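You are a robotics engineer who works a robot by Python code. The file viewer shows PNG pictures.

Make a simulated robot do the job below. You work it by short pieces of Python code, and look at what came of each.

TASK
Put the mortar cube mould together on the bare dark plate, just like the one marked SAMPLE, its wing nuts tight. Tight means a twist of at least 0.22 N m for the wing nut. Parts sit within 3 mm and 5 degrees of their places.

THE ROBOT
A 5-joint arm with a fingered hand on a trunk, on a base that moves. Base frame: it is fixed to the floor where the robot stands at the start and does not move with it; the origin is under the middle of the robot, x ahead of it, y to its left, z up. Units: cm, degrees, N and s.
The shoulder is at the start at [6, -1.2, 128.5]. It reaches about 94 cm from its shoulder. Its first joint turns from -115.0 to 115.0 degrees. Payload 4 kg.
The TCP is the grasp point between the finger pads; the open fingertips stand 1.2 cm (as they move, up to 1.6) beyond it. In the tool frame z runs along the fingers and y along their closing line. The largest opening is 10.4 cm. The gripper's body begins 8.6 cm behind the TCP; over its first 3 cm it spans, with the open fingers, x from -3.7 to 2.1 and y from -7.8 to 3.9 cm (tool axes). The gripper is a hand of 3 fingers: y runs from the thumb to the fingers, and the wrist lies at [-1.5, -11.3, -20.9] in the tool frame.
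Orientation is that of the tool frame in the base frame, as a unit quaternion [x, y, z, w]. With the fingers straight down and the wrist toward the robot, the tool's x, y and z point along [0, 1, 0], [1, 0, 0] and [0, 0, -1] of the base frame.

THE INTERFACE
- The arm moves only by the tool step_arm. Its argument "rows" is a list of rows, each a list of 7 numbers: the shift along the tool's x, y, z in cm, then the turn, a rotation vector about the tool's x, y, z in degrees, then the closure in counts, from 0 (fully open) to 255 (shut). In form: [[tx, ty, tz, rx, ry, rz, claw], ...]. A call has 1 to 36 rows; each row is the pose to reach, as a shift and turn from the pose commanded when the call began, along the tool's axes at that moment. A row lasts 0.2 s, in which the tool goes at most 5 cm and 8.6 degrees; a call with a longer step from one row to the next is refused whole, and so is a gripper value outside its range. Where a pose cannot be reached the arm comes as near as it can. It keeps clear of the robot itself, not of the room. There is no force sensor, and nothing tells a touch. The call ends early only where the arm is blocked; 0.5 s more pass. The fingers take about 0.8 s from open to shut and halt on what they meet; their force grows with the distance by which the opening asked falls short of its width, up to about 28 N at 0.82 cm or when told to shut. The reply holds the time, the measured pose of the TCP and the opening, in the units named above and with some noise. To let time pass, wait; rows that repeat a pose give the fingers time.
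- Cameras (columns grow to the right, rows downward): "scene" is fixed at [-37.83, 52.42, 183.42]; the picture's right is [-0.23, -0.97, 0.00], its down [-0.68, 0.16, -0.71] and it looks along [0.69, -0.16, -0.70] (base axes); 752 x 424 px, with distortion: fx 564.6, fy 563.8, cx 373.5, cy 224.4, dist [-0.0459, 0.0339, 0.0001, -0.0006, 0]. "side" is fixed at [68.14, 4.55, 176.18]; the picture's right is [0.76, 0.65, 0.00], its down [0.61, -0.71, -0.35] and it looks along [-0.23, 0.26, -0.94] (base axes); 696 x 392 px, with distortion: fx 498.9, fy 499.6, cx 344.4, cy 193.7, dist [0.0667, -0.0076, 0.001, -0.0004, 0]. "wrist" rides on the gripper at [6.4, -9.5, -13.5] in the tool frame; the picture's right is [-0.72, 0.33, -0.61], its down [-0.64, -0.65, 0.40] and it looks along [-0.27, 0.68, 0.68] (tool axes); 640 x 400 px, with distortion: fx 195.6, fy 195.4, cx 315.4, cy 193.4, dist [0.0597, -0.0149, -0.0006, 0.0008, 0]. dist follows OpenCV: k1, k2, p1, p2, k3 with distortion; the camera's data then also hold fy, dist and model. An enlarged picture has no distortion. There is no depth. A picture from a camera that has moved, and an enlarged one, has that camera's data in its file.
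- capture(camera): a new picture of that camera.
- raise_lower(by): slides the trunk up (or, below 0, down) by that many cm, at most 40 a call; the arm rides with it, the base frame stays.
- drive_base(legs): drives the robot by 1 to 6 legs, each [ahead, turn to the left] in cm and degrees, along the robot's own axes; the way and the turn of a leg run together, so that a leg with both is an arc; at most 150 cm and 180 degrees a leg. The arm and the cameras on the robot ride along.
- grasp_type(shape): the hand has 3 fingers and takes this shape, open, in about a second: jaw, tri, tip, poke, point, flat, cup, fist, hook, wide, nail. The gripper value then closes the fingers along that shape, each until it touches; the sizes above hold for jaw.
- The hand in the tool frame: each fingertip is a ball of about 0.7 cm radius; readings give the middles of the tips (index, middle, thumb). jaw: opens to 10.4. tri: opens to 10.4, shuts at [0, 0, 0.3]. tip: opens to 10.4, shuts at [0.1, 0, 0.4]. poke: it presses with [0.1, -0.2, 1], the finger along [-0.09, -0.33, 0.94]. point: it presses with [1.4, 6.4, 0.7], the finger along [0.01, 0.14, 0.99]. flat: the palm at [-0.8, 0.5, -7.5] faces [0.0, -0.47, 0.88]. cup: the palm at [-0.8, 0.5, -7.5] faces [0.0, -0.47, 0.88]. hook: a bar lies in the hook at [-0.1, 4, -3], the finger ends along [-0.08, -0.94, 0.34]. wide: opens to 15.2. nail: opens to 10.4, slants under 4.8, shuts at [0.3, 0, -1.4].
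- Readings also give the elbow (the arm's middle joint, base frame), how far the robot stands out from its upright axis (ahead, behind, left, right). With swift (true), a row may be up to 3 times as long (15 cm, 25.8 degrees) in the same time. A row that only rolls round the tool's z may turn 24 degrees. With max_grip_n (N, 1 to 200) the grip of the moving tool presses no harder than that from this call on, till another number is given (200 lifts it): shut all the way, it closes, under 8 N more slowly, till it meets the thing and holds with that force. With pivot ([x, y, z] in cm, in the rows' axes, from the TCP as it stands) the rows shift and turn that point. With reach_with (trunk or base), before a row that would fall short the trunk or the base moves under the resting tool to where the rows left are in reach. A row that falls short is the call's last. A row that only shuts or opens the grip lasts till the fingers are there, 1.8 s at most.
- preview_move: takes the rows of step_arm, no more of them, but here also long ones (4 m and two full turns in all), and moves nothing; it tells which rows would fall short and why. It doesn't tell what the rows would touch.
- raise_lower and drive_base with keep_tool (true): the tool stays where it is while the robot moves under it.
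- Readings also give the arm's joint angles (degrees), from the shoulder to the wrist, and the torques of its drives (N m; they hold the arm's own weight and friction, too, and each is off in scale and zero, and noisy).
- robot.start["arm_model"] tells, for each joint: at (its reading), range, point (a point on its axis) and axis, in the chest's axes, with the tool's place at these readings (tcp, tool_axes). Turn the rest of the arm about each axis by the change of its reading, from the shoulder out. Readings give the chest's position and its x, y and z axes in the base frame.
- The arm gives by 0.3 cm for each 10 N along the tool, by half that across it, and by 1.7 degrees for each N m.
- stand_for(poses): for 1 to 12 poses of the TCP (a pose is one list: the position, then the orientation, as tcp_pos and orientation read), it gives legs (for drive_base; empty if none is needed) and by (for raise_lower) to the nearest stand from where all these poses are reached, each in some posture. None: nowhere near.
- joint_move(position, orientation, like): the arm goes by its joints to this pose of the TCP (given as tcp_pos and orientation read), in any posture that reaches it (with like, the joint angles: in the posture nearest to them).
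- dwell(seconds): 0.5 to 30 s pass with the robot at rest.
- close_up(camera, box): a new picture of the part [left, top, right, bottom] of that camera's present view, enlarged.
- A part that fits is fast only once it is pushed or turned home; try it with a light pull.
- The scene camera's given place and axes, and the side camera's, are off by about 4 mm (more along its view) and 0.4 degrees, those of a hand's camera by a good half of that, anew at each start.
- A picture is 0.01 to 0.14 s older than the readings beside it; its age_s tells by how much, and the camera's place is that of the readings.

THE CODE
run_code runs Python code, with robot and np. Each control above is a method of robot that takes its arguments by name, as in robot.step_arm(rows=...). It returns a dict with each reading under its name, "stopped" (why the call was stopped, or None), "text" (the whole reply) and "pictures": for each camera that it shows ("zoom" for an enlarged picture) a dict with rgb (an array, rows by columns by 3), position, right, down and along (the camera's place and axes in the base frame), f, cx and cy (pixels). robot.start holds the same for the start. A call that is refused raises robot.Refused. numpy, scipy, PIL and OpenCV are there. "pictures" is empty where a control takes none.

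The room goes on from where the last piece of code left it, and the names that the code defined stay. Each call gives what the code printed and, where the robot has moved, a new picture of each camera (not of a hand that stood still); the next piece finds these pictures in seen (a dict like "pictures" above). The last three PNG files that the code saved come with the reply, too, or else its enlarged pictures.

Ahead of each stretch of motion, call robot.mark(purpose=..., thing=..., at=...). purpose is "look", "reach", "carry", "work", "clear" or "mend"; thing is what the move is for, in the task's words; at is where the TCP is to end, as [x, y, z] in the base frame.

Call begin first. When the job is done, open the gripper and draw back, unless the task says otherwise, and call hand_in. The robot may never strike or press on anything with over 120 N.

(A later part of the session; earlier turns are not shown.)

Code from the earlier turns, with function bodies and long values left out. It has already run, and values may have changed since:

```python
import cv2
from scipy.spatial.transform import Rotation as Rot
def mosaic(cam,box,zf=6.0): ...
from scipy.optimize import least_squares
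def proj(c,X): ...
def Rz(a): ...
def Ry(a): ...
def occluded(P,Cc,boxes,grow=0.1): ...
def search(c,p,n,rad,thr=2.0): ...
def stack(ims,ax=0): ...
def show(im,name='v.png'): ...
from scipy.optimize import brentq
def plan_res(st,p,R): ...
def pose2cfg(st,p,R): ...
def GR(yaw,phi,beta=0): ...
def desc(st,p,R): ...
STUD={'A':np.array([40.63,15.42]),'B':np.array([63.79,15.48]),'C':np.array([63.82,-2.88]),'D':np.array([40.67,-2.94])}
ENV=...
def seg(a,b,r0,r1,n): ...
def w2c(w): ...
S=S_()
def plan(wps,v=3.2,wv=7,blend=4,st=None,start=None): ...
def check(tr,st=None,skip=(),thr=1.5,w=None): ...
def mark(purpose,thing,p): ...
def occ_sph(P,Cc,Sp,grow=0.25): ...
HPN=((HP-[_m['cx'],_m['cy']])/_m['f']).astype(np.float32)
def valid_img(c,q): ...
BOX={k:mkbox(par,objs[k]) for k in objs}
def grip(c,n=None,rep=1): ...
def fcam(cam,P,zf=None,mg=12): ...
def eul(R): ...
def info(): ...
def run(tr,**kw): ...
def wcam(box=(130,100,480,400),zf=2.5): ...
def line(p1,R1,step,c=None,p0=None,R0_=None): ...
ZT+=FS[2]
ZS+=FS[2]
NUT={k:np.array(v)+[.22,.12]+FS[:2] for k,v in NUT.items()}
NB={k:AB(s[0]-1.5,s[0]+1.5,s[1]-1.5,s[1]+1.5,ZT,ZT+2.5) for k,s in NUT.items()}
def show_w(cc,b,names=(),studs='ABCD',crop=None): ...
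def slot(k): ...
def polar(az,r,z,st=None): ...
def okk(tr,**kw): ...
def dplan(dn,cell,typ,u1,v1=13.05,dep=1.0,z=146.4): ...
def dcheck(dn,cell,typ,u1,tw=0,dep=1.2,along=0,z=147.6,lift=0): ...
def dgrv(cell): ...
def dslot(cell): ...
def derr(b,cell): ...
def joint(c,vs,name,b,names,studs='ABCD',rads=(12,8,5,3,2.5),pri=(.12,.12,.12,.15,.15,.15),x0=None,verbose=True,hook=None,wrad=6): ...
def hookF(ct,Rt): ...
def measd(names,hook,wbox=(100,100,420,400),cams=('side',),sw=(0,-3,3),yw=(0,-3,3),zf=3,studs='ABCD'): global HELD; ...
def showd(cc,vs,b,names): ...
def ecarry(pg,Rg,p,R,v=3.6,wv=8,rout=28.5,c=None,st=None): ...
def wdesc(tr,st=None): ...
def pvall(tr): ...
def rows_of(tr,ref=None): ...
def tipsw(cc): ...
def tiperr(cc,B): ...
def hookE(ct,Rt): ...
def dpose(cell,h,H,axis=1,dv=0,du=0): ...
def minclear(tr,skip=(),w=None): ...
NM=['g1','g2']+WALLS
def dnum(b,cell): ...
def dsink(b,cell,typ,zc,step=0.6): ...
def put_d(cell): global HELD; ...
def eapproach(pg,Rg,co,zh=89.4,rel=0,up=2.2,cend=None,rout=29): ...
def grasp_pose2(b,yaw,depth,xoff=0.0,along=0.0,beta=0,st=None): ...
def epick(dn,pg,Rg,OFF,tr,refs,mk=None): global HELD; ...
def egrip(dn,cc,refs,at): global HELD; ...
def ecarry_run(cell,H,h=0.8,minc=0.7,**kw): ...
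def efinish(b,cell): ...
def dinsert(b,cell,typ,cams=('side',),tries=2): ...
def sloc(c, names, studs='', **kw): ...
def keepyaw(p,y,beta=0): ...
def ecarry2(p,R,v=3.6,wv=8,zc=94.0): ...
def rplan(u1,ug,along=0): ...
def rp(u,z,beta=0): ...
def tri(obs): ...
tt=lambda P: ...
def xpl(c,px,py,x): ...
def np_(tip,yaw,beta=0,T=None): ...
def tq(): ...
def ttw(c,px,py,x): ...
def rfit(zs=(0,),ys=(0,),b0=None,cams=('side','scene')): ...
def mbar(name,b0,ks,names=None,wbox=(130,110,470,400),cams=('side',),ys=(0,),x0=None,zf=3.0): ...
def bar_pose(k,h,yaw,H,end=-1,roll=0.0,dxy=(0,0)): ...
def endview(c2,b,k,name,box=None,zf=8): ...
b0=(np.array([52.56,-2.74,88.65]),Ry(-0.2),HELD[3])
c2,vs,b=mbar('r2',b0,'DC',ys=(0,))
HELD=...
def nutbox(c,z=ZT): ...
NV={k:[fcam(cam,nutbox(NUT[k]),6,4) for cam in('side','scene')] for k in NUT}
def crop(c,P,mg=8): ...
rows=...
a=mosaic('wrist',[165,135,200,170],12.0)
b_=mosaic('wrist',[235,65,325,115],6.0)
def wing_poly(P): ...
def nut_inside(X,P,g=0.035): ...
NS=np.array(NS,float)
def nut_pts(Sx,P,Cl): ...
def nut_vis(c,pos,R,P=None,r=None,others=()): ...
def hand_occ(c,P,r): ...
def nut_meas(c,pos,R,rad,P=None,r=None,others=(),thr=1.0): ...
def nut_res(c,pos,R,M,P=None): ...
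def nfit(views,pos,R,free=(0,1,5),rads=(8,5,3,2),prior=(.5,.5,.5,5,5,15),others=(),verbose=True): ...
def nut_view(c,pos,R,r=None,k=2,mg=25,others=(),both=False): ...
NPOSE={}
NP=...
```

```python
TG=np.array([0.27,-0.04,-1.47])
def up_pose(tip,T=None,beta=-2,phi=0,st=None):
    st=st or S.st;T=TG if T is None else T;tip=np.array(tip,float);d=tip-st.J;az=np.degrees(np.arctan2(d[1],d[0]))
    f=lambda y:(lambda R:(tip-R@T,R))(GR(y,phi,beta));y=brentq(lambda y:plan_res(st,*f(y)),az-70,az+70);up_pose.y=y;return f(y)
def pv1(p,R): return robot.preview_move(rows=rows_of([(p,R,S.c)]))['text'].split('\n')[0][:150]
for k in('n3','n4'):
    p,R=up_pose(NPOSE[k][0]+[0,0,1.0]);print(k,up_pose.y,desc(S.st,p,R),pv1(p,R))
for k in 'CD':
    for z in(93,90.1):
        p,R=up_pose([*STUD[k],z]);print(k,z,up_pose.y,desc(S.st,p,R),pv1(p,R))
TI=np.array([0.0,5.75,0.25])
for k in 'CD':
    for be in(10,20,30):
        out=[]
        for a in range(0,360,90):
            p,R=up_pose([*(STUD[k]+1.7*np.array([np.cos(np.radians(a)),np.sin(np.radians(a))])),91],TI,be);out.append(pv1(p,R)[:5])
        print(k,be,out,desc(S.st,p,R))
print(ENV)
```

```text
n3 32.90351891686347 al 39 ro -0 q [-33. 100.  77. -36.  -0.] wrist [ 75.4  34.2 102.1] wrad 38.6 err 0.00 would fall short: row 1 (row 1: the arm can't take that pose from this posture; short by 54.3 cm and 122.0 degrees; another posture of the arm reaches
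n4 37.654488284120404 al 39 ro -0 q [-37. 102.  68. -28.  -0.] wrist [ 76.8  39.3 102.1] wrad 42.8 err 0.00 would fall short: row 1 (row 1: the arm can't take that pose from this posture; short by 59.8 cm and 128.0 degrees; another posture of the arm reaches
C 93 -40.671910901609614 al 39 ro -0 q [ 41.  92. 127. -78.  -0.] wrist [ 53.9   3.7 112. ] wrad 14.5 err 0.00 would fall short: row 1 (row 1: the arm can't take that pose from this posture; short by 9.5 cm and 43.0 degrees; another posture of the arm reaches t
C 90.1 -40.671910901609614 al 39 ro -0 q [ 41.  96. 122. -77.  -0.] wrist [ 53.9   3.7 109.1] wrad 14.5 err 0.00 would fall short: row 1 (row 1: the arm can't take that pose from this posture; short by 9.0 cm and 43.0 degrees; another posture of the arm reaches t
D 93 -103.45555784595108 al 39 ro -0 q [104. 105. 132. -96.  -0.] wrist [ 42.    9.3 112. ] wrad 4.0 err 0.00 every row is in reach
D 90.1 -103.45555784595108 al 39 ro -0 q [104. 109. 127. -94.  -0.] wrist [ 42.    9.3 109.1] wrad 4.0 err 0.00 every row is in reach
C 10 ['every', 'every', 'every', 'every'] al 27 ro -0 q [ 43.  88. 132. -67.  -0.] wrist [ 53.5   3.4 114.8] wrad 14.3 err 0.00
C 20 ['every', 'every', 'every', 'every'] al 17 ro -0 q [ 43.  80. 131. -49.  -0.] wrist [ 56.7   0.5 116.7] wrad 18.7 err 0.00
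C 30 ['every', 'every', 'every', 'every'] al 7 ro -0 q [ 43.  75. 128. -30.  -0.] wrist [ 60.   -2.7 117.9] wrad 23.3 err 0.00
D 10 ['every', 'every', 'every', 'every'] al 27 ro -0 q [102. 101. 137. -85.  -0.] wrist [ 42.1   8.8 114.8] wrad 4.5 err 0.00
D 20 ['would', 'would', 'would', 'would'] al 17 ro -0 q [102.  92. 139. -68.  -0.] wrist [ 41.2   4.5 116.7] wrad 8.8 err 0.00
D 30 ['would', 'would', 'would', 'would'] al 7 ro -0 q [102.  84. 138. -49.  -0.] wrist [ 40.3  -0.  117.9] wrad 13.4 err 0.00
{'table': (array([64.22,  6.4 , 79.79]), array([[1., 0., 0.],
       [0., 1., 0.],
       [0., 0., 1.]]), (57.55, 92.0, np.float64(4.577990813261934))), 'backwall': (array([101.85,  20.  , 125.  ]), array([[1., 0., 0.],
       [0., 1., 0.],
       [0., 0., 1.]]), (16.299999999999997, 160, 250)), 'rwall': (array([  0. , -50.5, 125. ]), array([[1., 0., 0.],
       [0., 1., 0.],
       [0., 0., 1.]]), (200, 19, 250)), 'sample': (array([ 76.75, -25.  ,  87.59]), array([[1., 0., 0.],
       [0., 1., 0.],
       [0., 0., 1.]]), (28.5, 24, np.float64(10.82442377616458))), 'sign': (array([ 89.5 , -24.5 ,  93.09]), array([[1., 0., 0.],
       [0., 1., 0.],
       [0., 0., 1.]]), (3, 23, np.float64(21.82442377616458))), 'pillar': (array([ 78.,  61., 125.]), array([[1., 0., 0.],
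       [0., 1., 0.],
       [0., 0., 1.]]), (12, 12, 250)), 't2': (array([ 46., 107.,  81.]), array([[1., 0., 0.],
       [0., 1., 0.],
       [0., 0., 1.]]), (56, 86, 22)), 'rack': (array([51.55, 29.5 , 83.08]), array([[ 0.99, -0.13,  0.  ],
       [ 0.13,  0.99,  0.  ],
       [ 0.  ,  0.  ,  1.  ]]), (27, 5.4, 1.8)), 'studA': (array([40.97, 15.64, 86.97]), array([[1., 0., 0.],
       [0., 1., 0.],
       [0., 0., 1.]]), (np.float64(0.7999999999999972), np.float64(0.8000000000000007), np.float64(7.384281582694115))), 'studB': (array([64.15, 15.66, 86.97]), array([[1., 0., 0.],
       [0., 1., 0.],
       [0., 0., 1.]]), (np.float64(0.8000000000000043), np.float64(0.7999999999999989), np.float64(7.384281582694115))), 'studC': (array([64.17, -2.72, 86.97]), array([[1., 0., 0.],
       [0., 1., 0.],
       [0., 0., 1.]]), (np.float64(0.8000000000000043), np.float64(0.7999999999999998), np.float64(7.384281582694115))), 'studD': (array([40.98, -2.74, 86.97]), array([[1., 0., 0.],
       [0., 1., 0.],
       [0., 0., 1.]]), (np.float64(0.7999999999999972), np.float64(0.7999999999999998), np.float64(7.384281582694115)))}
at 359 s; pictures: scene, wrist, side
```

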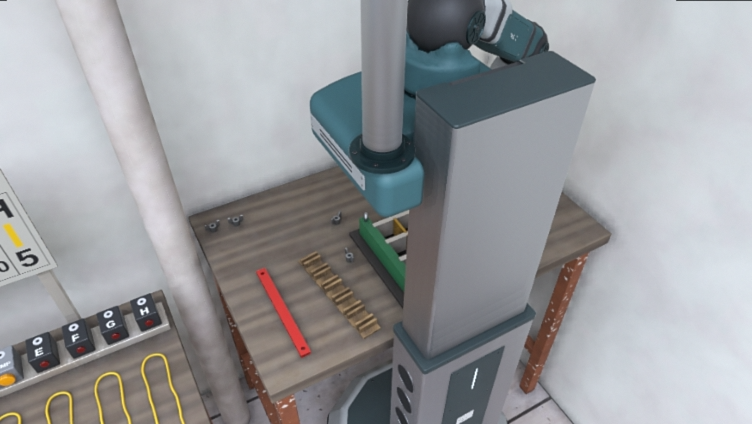

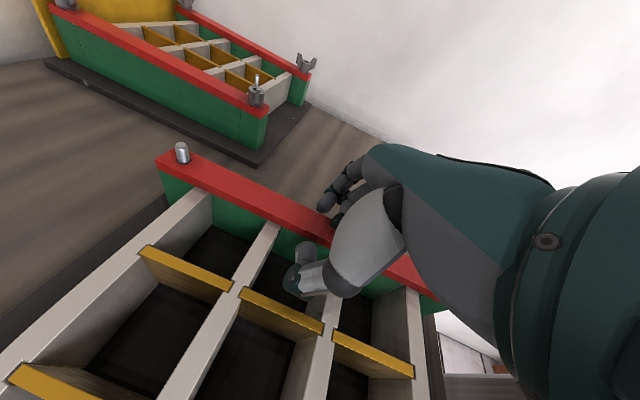

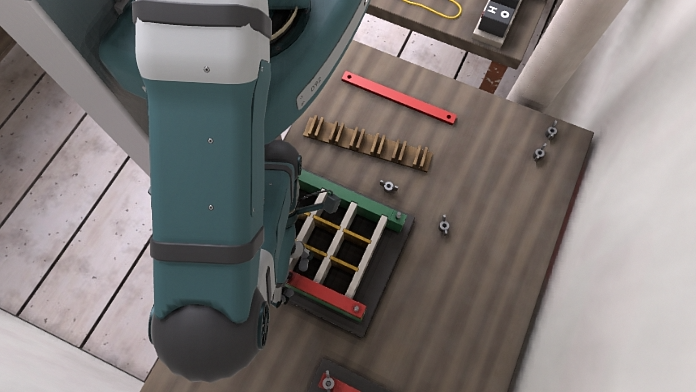

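```python
def swing_tr(p,R,zc,c_mid=None,c_end=None,v=4,wv=8,lift=None,drop=None,n=4,blend=2.5):
    a0,r0=pose2cfg(S.st,S.p,S.R);a1,r1=pose2cfg(S.st,p,R);d0=S.p-S.st.J;d1=p-S.st.J
    z0,z1=np.degrees(np.arctan2(d0[1],d0[0])),np.degrees(np.arctan2(d1[1],d1[0]));q0,q1=np.hypot(*d0[:2]),np.hypot(*d1[:2])
    ts=np.linspace(0,1,n+1);zs=np.array(zc,float) if np.ndim(zc) else np.full(n+1,float(zc))
    W=[(polar(z0+(z1-z0)*t,q0+(q1-q0)*t,z),a0+(a1-a0)*t,r0+(r1-r0)*t,c_mid if t<0.3 else c_end) for t,z in zip(ts,zs)]
    return plan(W+[(p,a1,r1,c_end)],v=v,wv=wv,blend=blend)
OFF=np.array([-0.02,-0.05,-0.05])
pg,Rg=up_pose(NPOSE['n3'][0]+[0,0,1.0]-OFF)
tr=swing_tr(pg+[0,0,1.2],Rg,[91.5,92.5,92.5,90,86.2],None,w2c(3.1))
print(check(tr,thr=1.5),pvall(tr))
mark('reach','wing nut',pg)
if pvall(tr).startswith('every'):
    run(tr);info()
    def wnut(pos,R,free=(0,1,2,5),others=(),zf=6.0,box=None,rads=(20,12,8,5,3,2.5),prior=(.5,.5,.5,5,5,15)):
        c=wcam(box or(255,165,365,275),zf);return c,nfit([(c,c['r'])],pos,R,free=free,rads=rads,others=others,prior=prior)
    c,(pn,Rn)=wnut(*NPOSE['n3'],free=(0,1,5))
    print(NPOSE['n3'][0],tipsw(c)-pn)
    show(nut_view(c,pn,Rn,c['r'],k=1.5,mg=120,both=True))
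```

```text
22 rows q [-33.  86.  79. -98.  -0.] [ 68. 111. 129. -36.  31.] OK {'g1': (0.42, 0, 22), 'm2': (1.36, 0, 22), 'r2': (0.38, 0, 22), 'studC': (1.22, 5, 11), 'n3': (-0.51, 21, 22), 'table': (-0.3, 21, 22), 'n4': (1.27, 21, 3)}
True every row is in reach
t 364.3 St(42.96,13.18,h=0.21,z=146.8) p [84.74 42.03 82.86] meas-cmd [-0.1  -0.03 -0.16] [ 0.07 -0.03  0.09] w 3.13 q [-32.8  97.8  79.4 -36.4   0. ] tq [ -0.35 -13.37  -2.6   -0.69   0.12] tips [ 0.23  2.29 -1.32 -0.78 -0.41 -4.68  0.15 -2.3  -1.53]
  nut [84.46 42.37 82.08] [81.71  0.    0.  ] sd [0.01 0.   0.34] n [73] inl 62
[84.5  42.16 82.08] [[ 1.97  1.13  2.17]
 [ 0.16 -1.26  5.43]
 [-1.84 -1.44  2.22]]
at 364 s; pictures: scene, wrist, side, v.png
```

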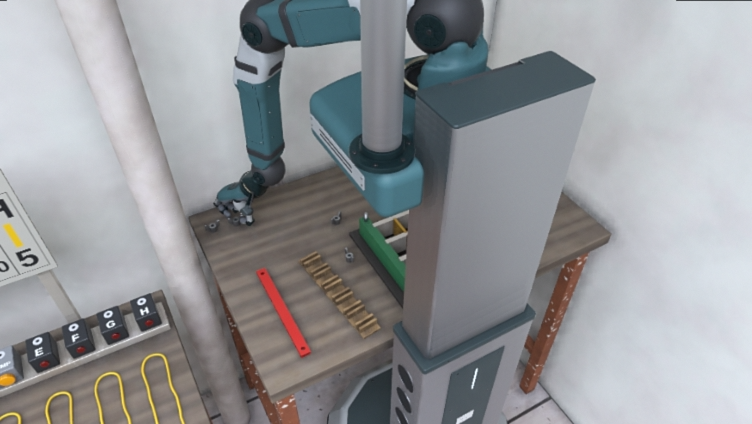

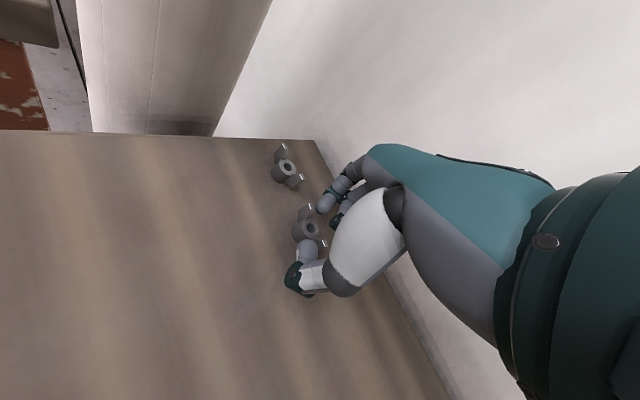

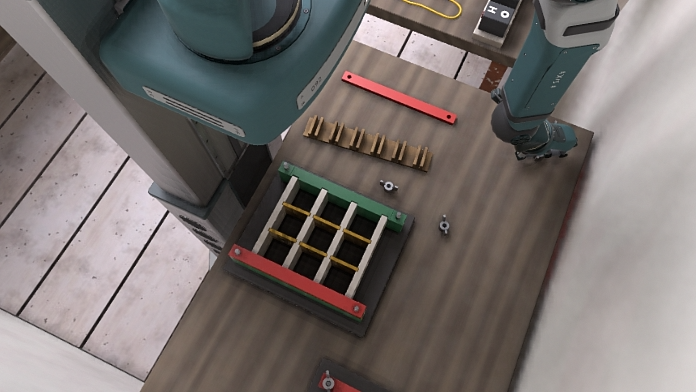

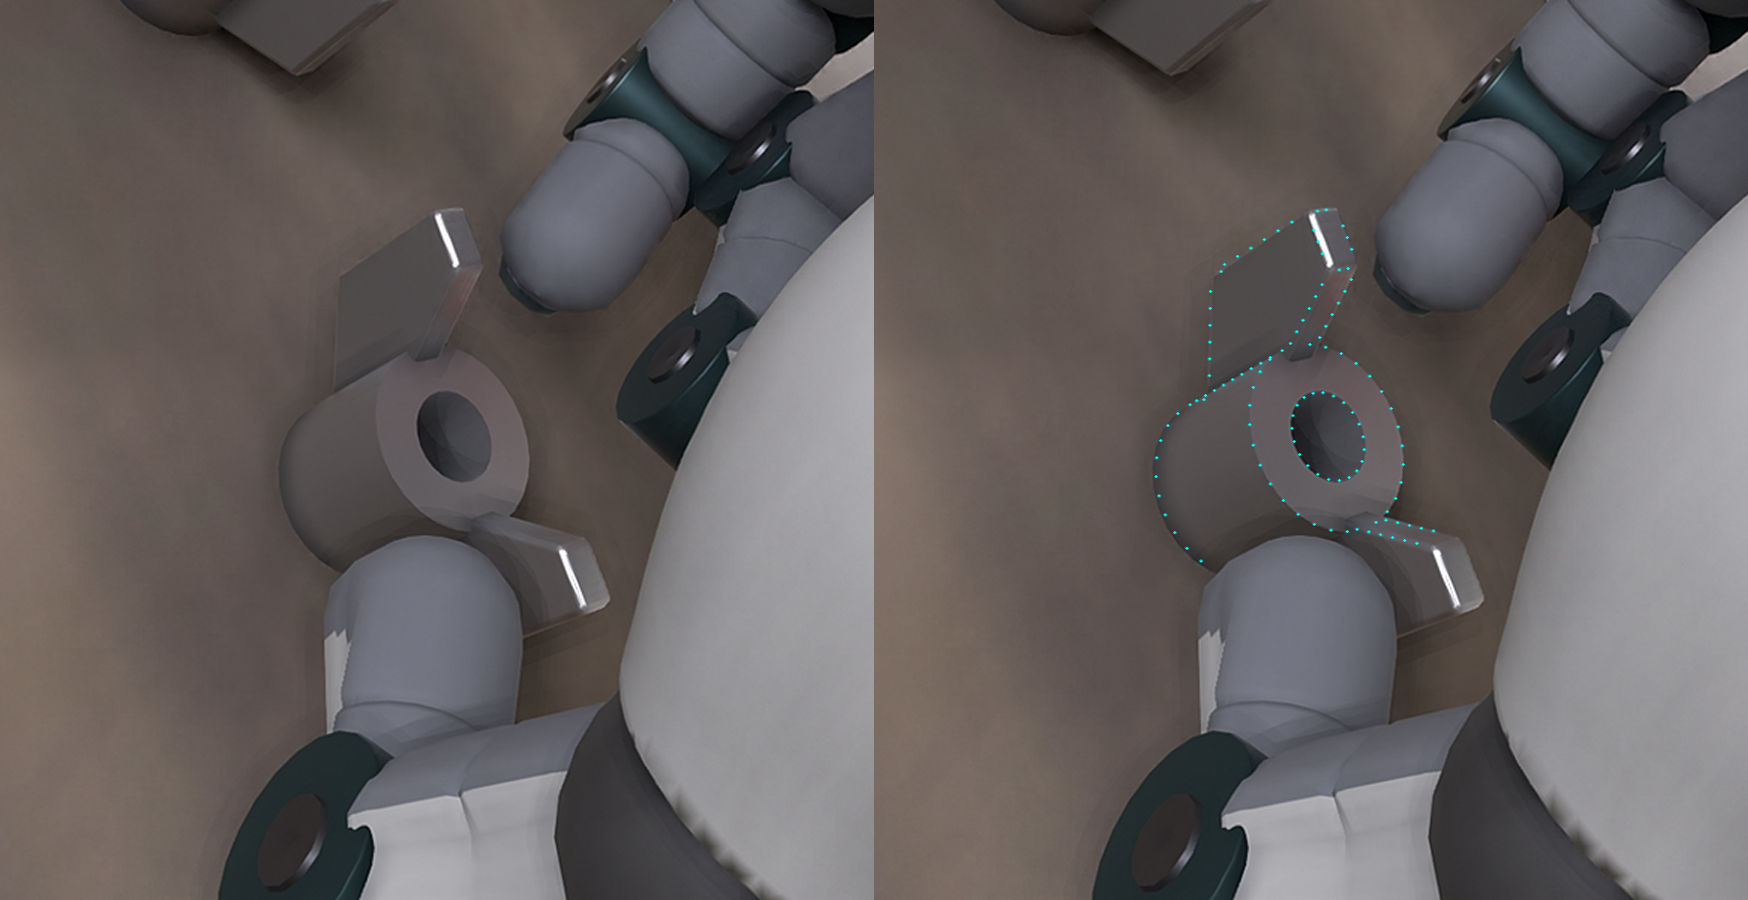

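```python
TG=np.array([0.38,-0.04,-1.47])
h=c['tR'].T@(pn+[0,0,1.0]-c['tp']);print('hub in tool',h)
d=S.R@(h-TG);print(d)
p=S.p+d;p,R=up_pose(p+S.R@TG)
run([(S.p+[d[0],d[1],-0.4],R,S.c),(p+[0,0,0.3],R,w2c(2.8)),(p,R,w2c(2.6))],max_grip_n=10);info()
c,(pn,Rn)=wnut(pn,Rn,free=(0,1,5));print('hub in tool',c['tR'].T@(pn+[0,0,1.0]-c['tp']),tipsw(c)-pn)
show(nut_view(c,pn,Rn,c['r'],k=1.5,mg=120,both=True))
```

```text
hub in tool [ 0.36 -0.02 -0.23]
[ 0.07  0.01 -1.24]
t 365.4 St(42.96,13.19,h=0.21,z=146.8) p [84.81 42.05 81.62] meas-cmd [0.01 0.03 0.01] [ 0.07 -0.03  0.13] w 2.53 q [-32.8 100.   76.4 -35.6   0. ] tq [ -0.54 -13.34  -2.83  -0.77   0.18] tips [ 0.23  1.82 -1.46 -0.96 -0.45 -4.8   0.19 -1.99 -1.57]
  nut [84.19 42.36 82.08] [80.82  0.    0.  ] sd [0.01 0.   0.48] n [67] inl 54
hub in tool [ 0.51 -0.18 -1.52] [[ 1.83  0.86  1.01]
 [ 0.48 -1.44  4.27]
 [-1.35 -1.25  0.99]]
at 365 s; pictures: scene, wrist, side, v.png
```

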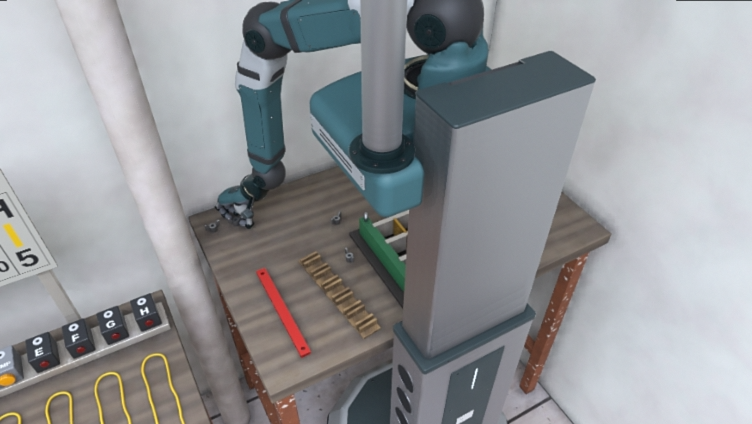

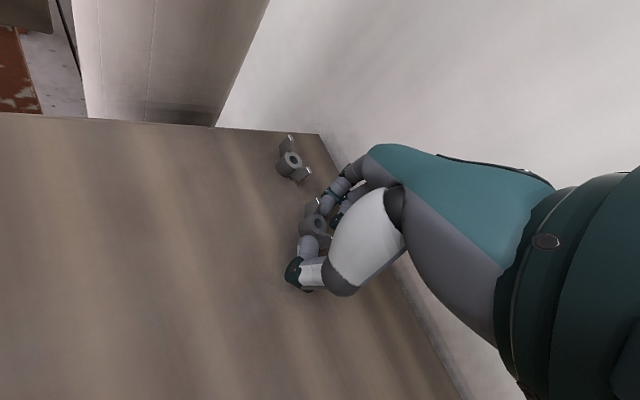

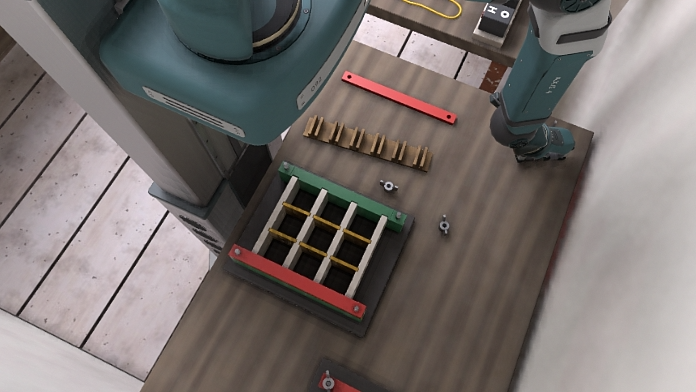

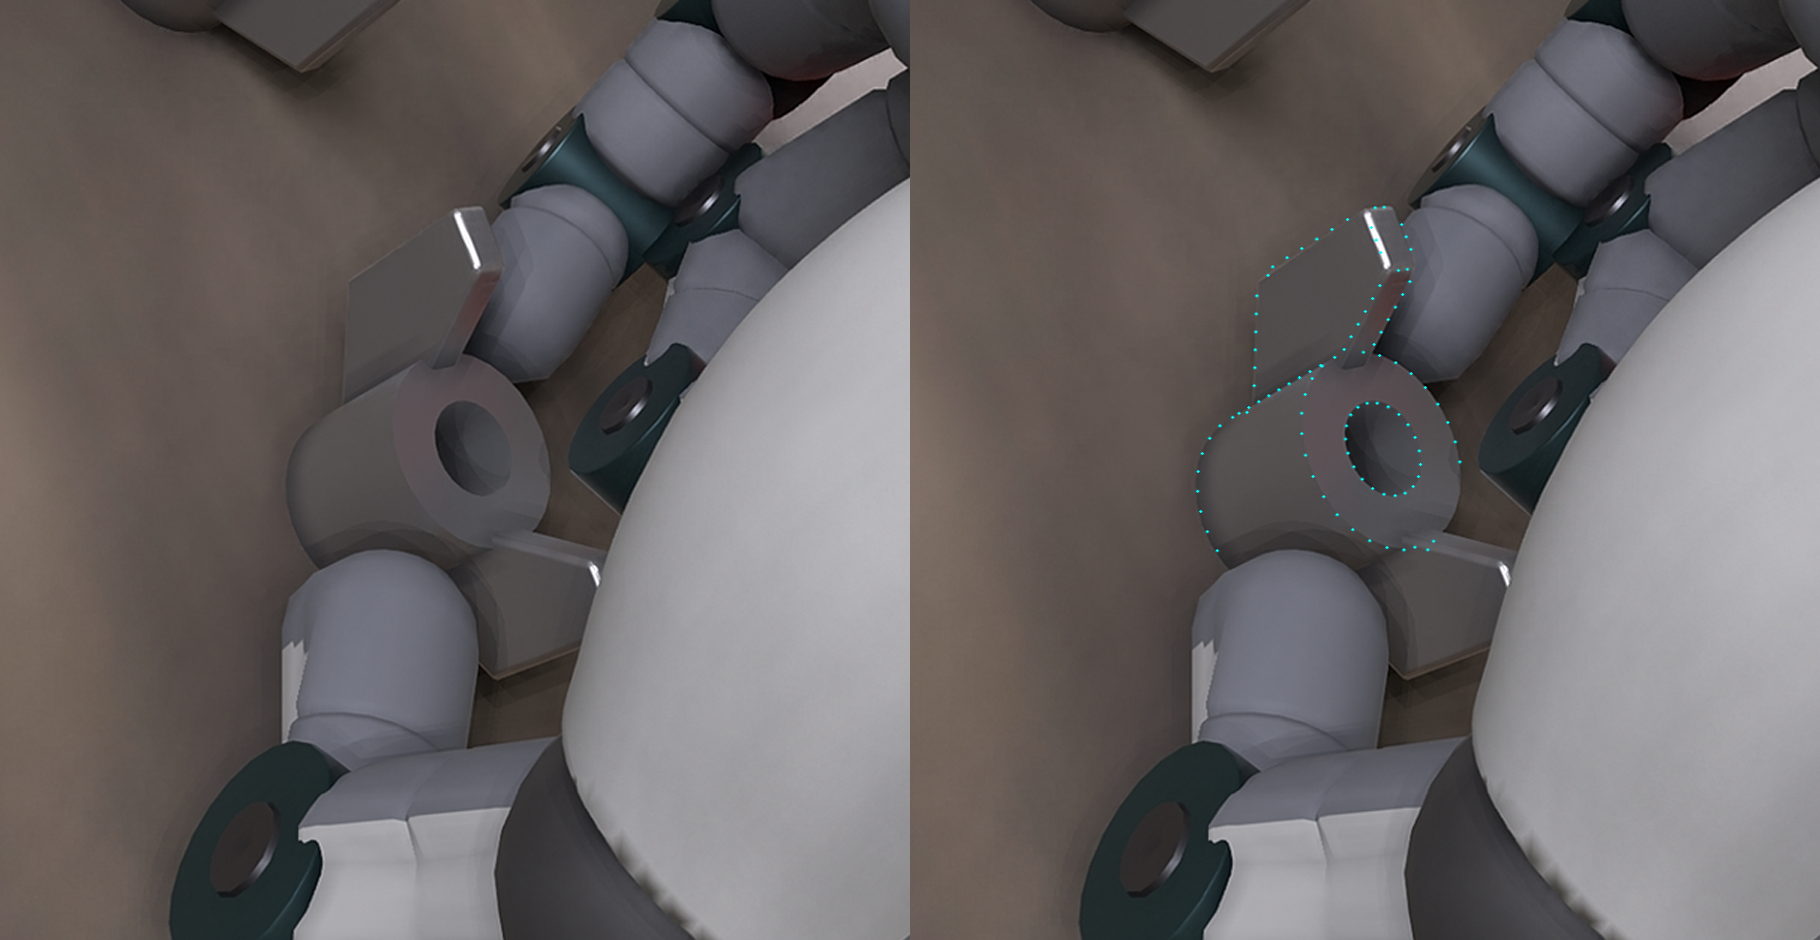

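```python
pz,Rz_=nfit([(c,c['r'])],pn,Rn,free=(0,1,2,5),rads=(3,2.5));hz=c['tR'].T@(pz+[0,0,1.0]-c['tp']);print('free z: hub in tool',hz)
dx=np.clip((hz[0]+0.51)/2-0.38,-0.1,0.1)
p=S.p+S.R@[dx,-0.08,0]
run([(p,S.R,255)]*4,max_grip_n=10);info()
def held_nut(Hn,rads=(20,12,8,5,3,2.5),zf=6.0,box=(255,165,365,275),others=()):
    c=wcam(box,zf);best=None
    for y in(0,-12,12):
        ps=nfit([(c,c['r'])],c['tp']+c['tR']@Hn[0],c['tR']@Hn[1]@Rz(y),free=range(6),rads=rads,prior=(.3,.3,.3,4,4,15),verbose=False,others=others)
        if best is None or nfit.inl>best[0]: best=(nfit.inl,ps)
    pn,Rn=nfit([(c,c['r'])],*best[1],free=range(6),rads=(3,2.5),prior=(.3,.3,.3,4,4,15),others=others)
    H=(c['tR'].T@(pn-c['tp']),c['tR'].T@Rn);print('  in tool: base',H[0],'hub',H[0]+H[1][:,2],'axis',H[1][:,2],'world axis',S.R@H[1][:,2]);return c,pn,Rn,H
HN=(np.array([0.42,-0.05,-0.47]),c['tR'].T@Rn)
c,pn,Rn,HN=held_nut(HN)
show(nut_view(c,pn,Rn,c['r'],k=1.5,mg=120,both=True))
```

```text
nut [84.23 42.36 82.04] [81.7  0.   0. ] sd [0.05 0.01 0.05 0.54] n [72] inl 67
free z: hub in tool [ 0.48 -0.14 -1.48]
t 366.7 St(42.96,13.21,h=0.22,z=146.8) p [84.69 42.09 81.62] meas-cmd [ 0.06 -0.09 -0.09] [ 0.07 -0.03  0.13] w 1.46 q [-32.9 100.1  76.4 -35.6   0.1] tq [ -0.39 -13.35  -3.1   -0.74   0.13] tips [ 0.26  1.2  -1.47 -0.89 -0.44 -5.03  0.17 -1.53 -1.62]
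  nut [84.31 42.56 82.27] [87.08 -0.24 -0.33] sd [0.04 0.01 0.04 0.3  0.44 0.6 ] n [56] inl 57
  in tool: base [ 0.43 -0.05 -0.64] hub [ 0.43 -0.02 -1.64] axis [-0.    0.03 -1.  ] world axis [-0. -0.  1.]
at 367 s; pictures: scene, wrist, side, v.png
```

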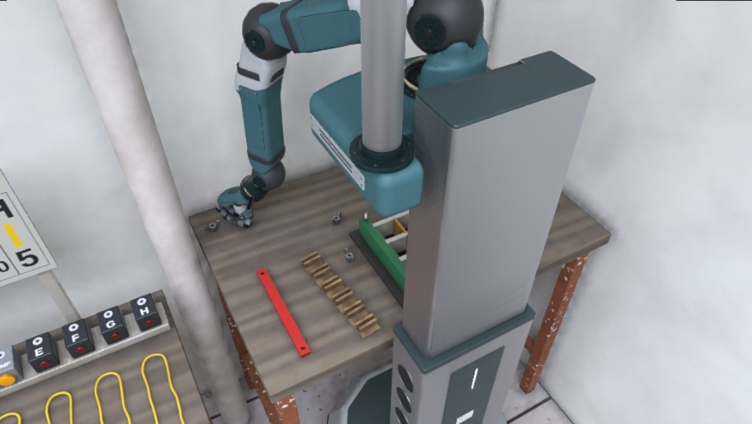

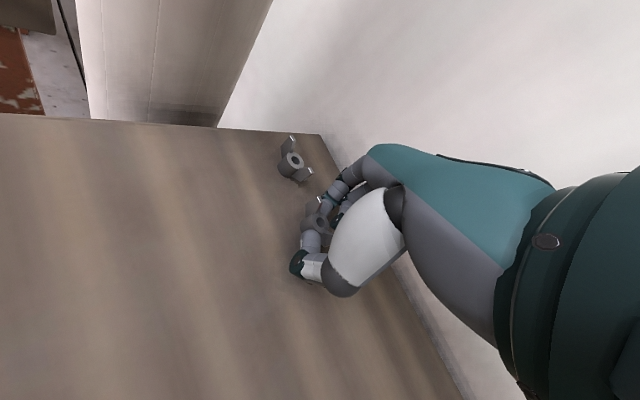

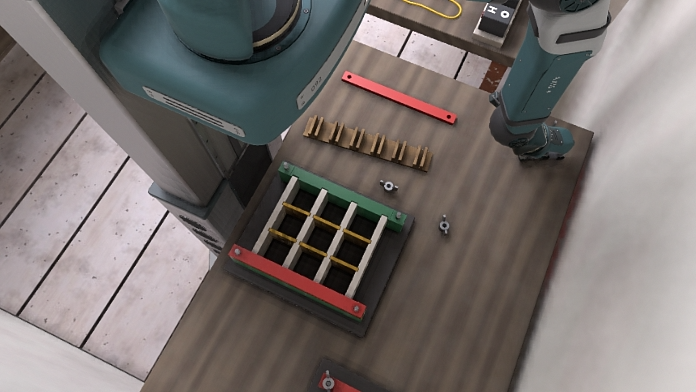

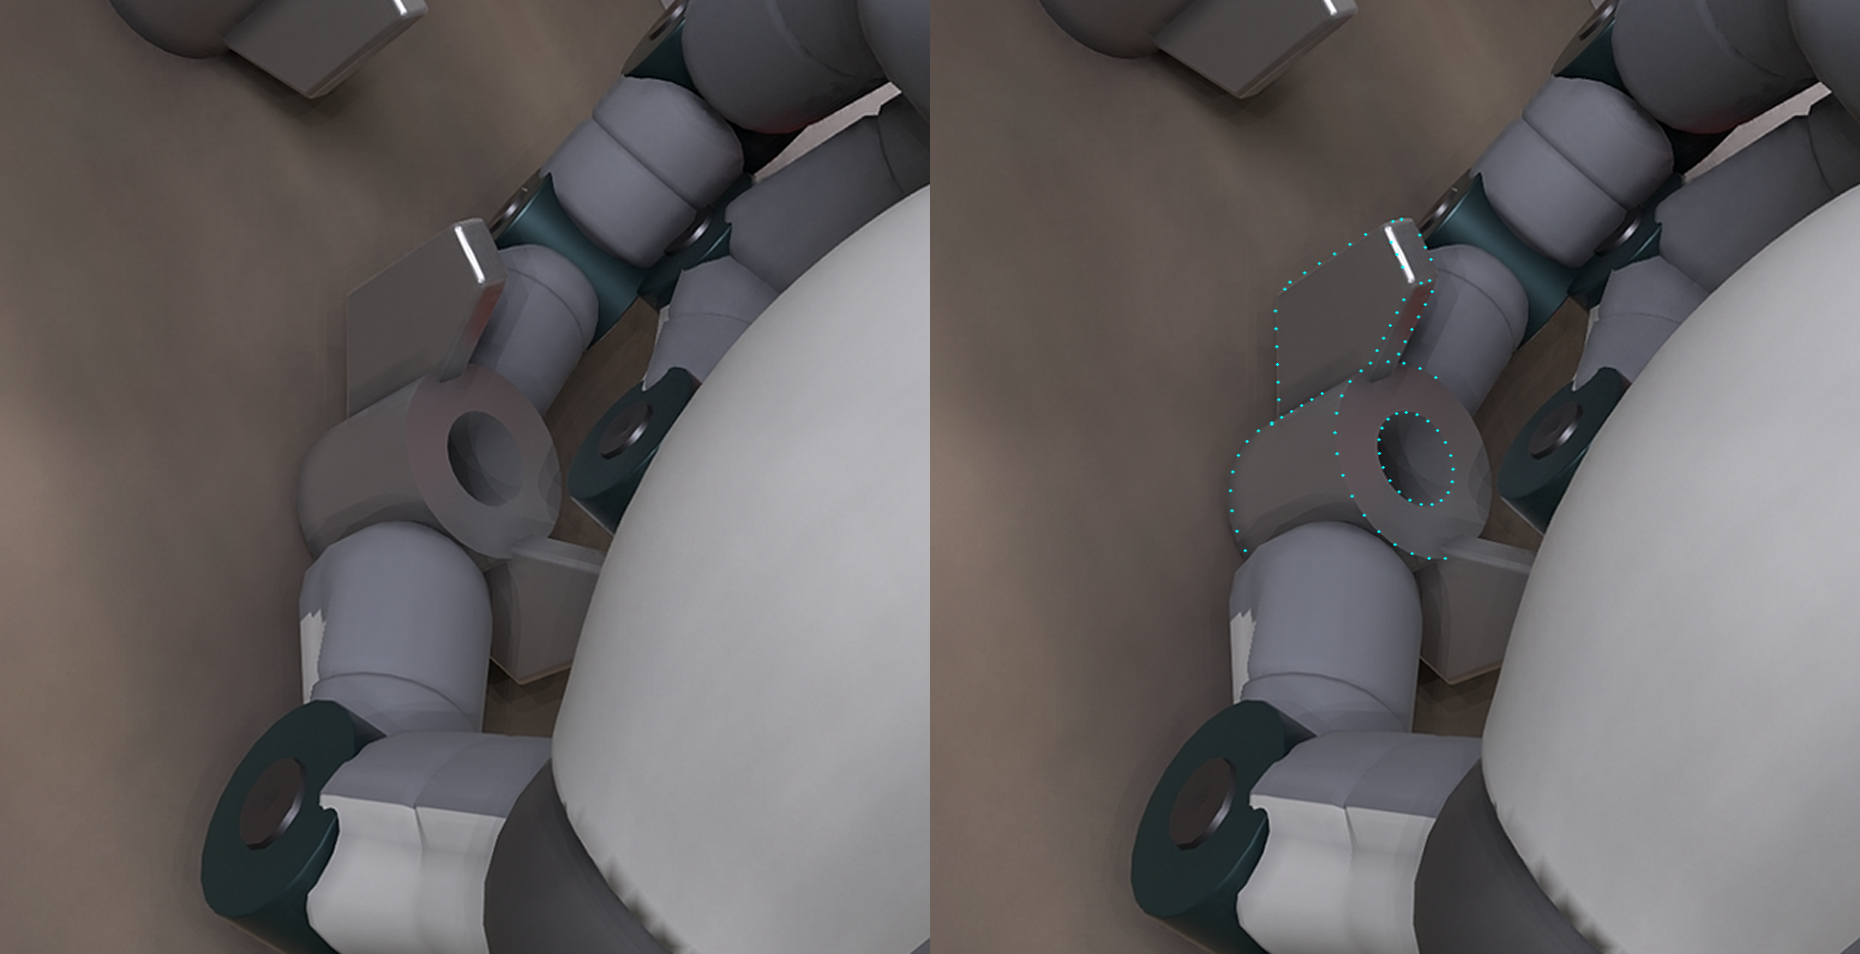

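```python
def set_held_nut(name,HN):
    global HELD
    NB.pop(name,None);HELD=(name,HN[0]+1.25*HN[1][:,2],HN[1],(3.8,1.8,2.5))
set_held_nut('n3',HN)
OFF=np.array([-0.05,0.15,-0.05])
p,R=up_pose(np.array([*STUD['C'],ZS+0.55])-OFF,HN[0])
tr=swing_tr(p,R,[87,90.5,92.6,92.8,92.4],255,255,v=3.6)
print(check(tr,thr=1.5,w=1.5),pvall(tr))
mark('carry','wing nut',p-[0,0,2])
if pvall(tr).startswith('every'):
    run(tr);info()
    c,pn,Rn,HN=held_nut(HN)
    cb=wcam((130,110,470,400),3.0);cc=sloc(cb,NM+['r2'],'C')
    pn=cc['tp']+cc['tR']@HN[0];print('nut base - stud',pn-[*STUD['C'],ZS],(cc['tR']@HN[1])[:,2])
    show_w(cc,None,['r2','g1','e2'],'C')
    cd=fcam('side',nutbox(STUD['C'],ZS),6,15);show(stack([nut_view(c,c['tp']+c['tR']@HN[0],c['tR']@HN[1],c['r'],k=1.2,mg=140),nut_view(cd,pn,cc['tR']@HN[1],k=2,mg=80)],1),'b.png')
```

```text
19 rows q [-33.  82.  79. -78.  -0.] [ 41.  98. 128. -36.   0.] OK {'table': (-0.62, 0, 22), 'held-table': (1.06, 0), 'n4': (1.41, 0, 3), 'studC': (0.11, 18, 22), 'held-studC': (0.6, 18), 'r2': (0.5, 18, 22), 'g1': (1.41, 18, 22), 'e2': (1.47, 18, 22)}
True every row is in reach
t 371.0 St(42.96,13.22,h=0.22,z=146.8) p [63.98 -3.24 90.63] meas-cmd [ 0.06  0.1  -0.15] [0.07 0.06 0.19] w 1.19 q [ 41.3  93.3 125.2 -77.4   0.1] tq [ -0.2  -10.2    3.53  -0.68   0.09] tips [ 0.26  1.2  -1.47 -1.   -0.12 -5.89  0.36 -1.49 -1.54]
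  nut [64.21 -2.68 91.21] [14.7  -2.4   1.33] sd [0.01 0.03 0.03 0.47 0.48 0.62] n [61] inl 57
  in tool: base [ 0.48 -0.05 -0.56] hub [ 0.43 -0.02 -1.56] axis [-0.05  0.03 -1.  ] world axis [-0.04 -0.03  1.  ]
  sloc inl 170 drot 0.47 dpos 0.02 tcp-cmd [-0.04  0.17  0.01]
nut base - stud [0.04 0.06 0.54] [-0.04 -0.03  1.  ]
at 371 s; pictures: scene, wrist, side, v.png, b.png
```

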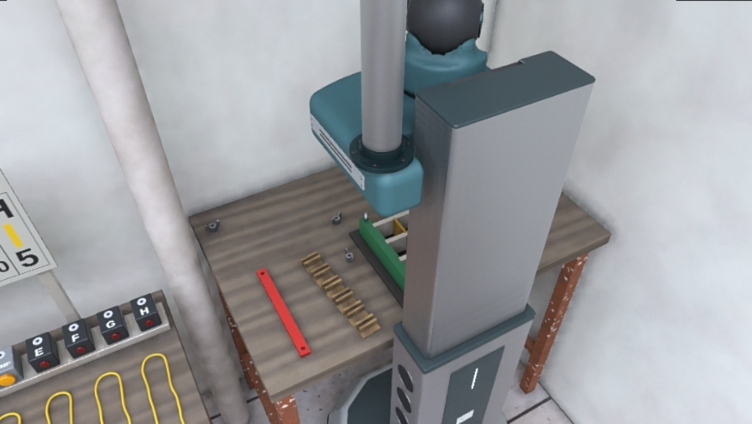

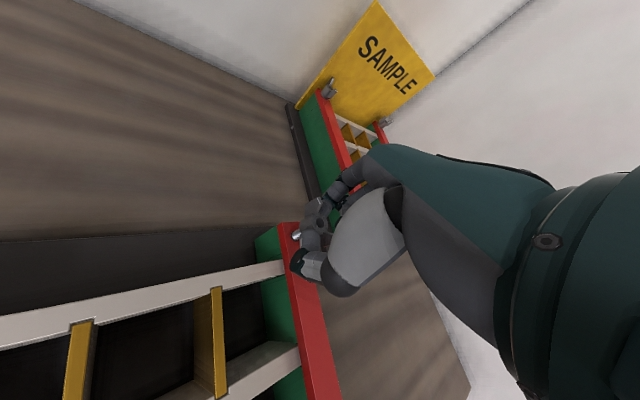

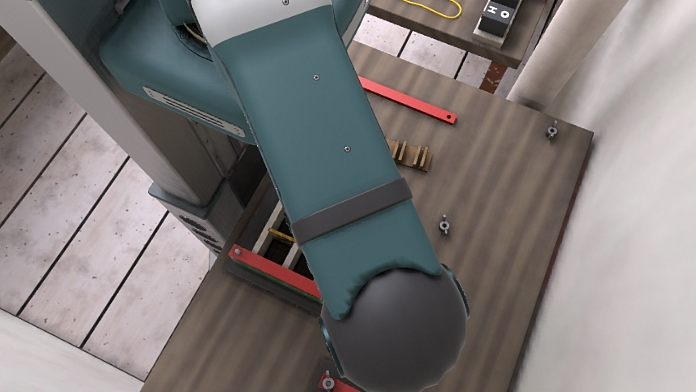

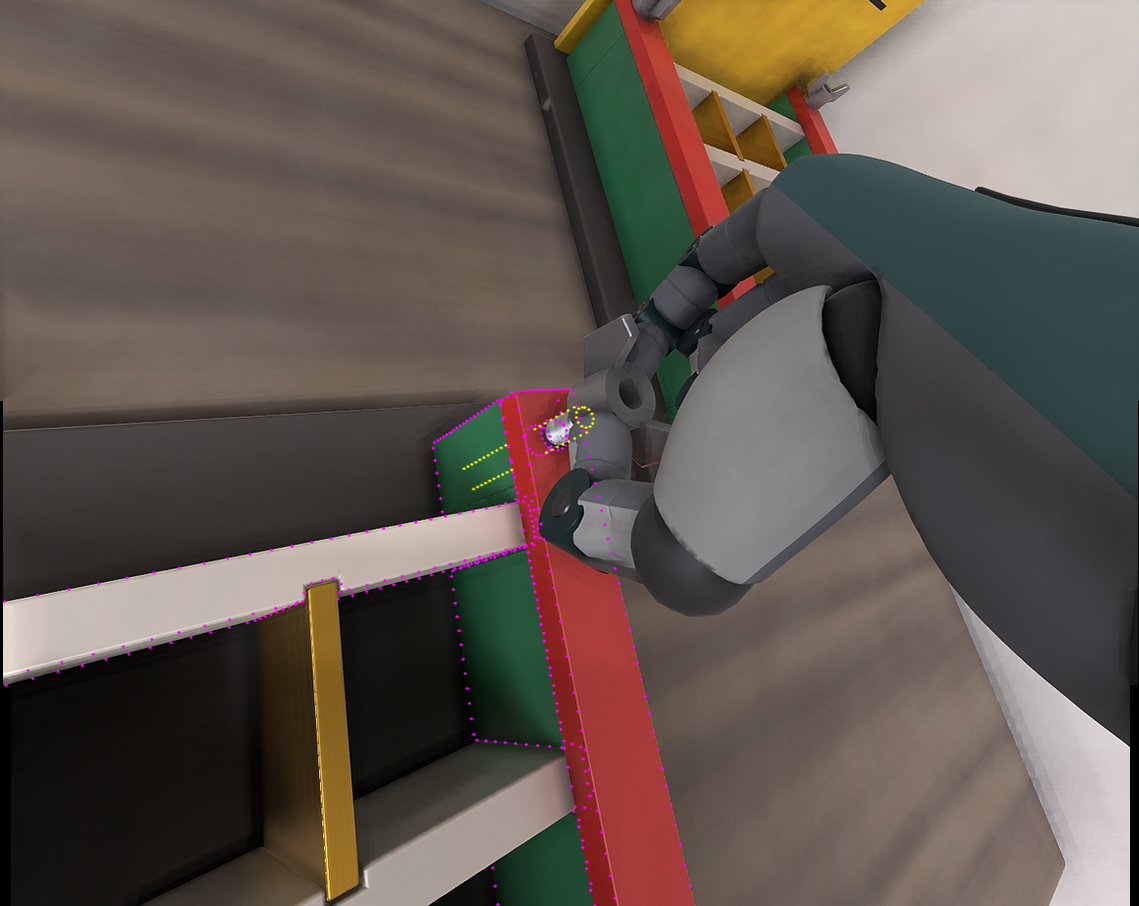

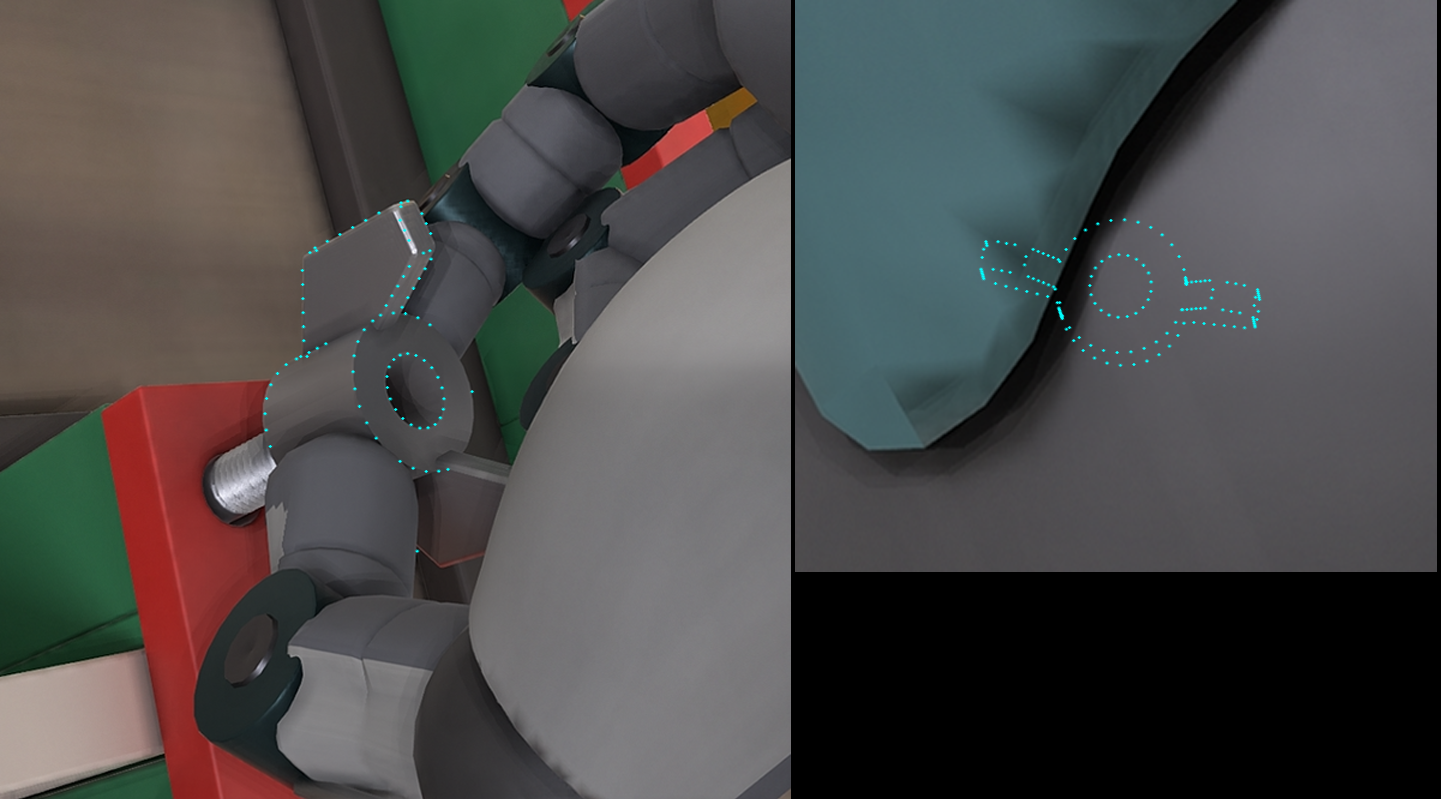

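```python
def nut_cmd(pn,Rn): return (S.R.T@(pn-S.p),S.R.T@Rn)
def nut_pose(base,HC,st=None,y0=None):
    st=st or S.st;y0=eul(S.R@HC[1])[0] if y0 is None else y0
    f=lambda y:(lambda R:(np.array(base)-R@HC[0],R))(Rz(y)@HC[1].T);y=brentq(lambda y:plan_res(st,*f(y)),y0-40,y0+40);return f(y)
def nmeas(k,HN,names,rads=(12,8,5,3,2.5),show_=True):
    c,_,_,HN=held_nut(HN,rads=rads)
    cb=wcam((130,110,470,400),3.0);cc=sloc(cb,names,k)
    pn=cc['tp']+cc['tR']@HN[0];Rn=cc['tR']@HN[1];print('  nut base - stud top',pn-[*STUD[k],ZS],'axis',Rn[:,2],'yaw %.1f'%eul(Rn)[0])
    if show_: show(nut_view(c,c['tp']+c['tR']@HN[0],c['tR']@HN[1],c['r'],k=1.2,mg=140,both=True))
    return pn,Rn,HN
Rn=cc['tR']@HN[1];HC=nut_cmd(pn,Rn)
tr=[(*nut_pose([*STUD['C'],ZS+h],HC),255) for h in(0.35,0.12,-0.05,-0.2,-0.35)]
print(desc(S.st,*tr[-1][:2]))
run(tr);info()
pn,Rn,HN=nmeas('C',HN,NM+['r2'])
```

```text
al 39 ro -5 q [ 41.  94. 124. -76.  -5.] wrist [ 54.2   3.5 110.4] wrad 14.9 err 0.00
t 372.4 St(42.95,13.22,h=0.22,z=146.8) p [63.97 -3.33 89.77] meas-cmd [0.01 0.05 0.1 ] [-0.04 -0.18 -0.08] w 1.27 q [ 40.9  94.  124.  -76.7  -4.6] tq [ -0.54 -10.83   2.08  -0.83   0.14] tips [ 0.26  1.2  -1.47 -1.   -0.12 -5.89  0.36 -1.49 -1.54]
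  nut [64.18 -2.67 90.51] [20.3  -5.62  4.03] sd [0.01 0.03 0.03 0.4  0.39 0.51] n [66] inl 59
  in tool: base [ 0.59 -0.08 -0.66] hub [ 0.42 -0.05 -1.64] axis [-0.17  0.03 -0.98] world axis [-0.07 -0.1   0.99]
  sloc inl 176 drot 0.47 dpos 0.05 tcp-cmd [-0.12  0.12  0.13]
  nut base - stud top [-0.03  0.07 -0.13] axis [-0.07 -0.1   0.99] yaw 20.5
at 372 s; pictures: scene, wrist, side, v.png
```

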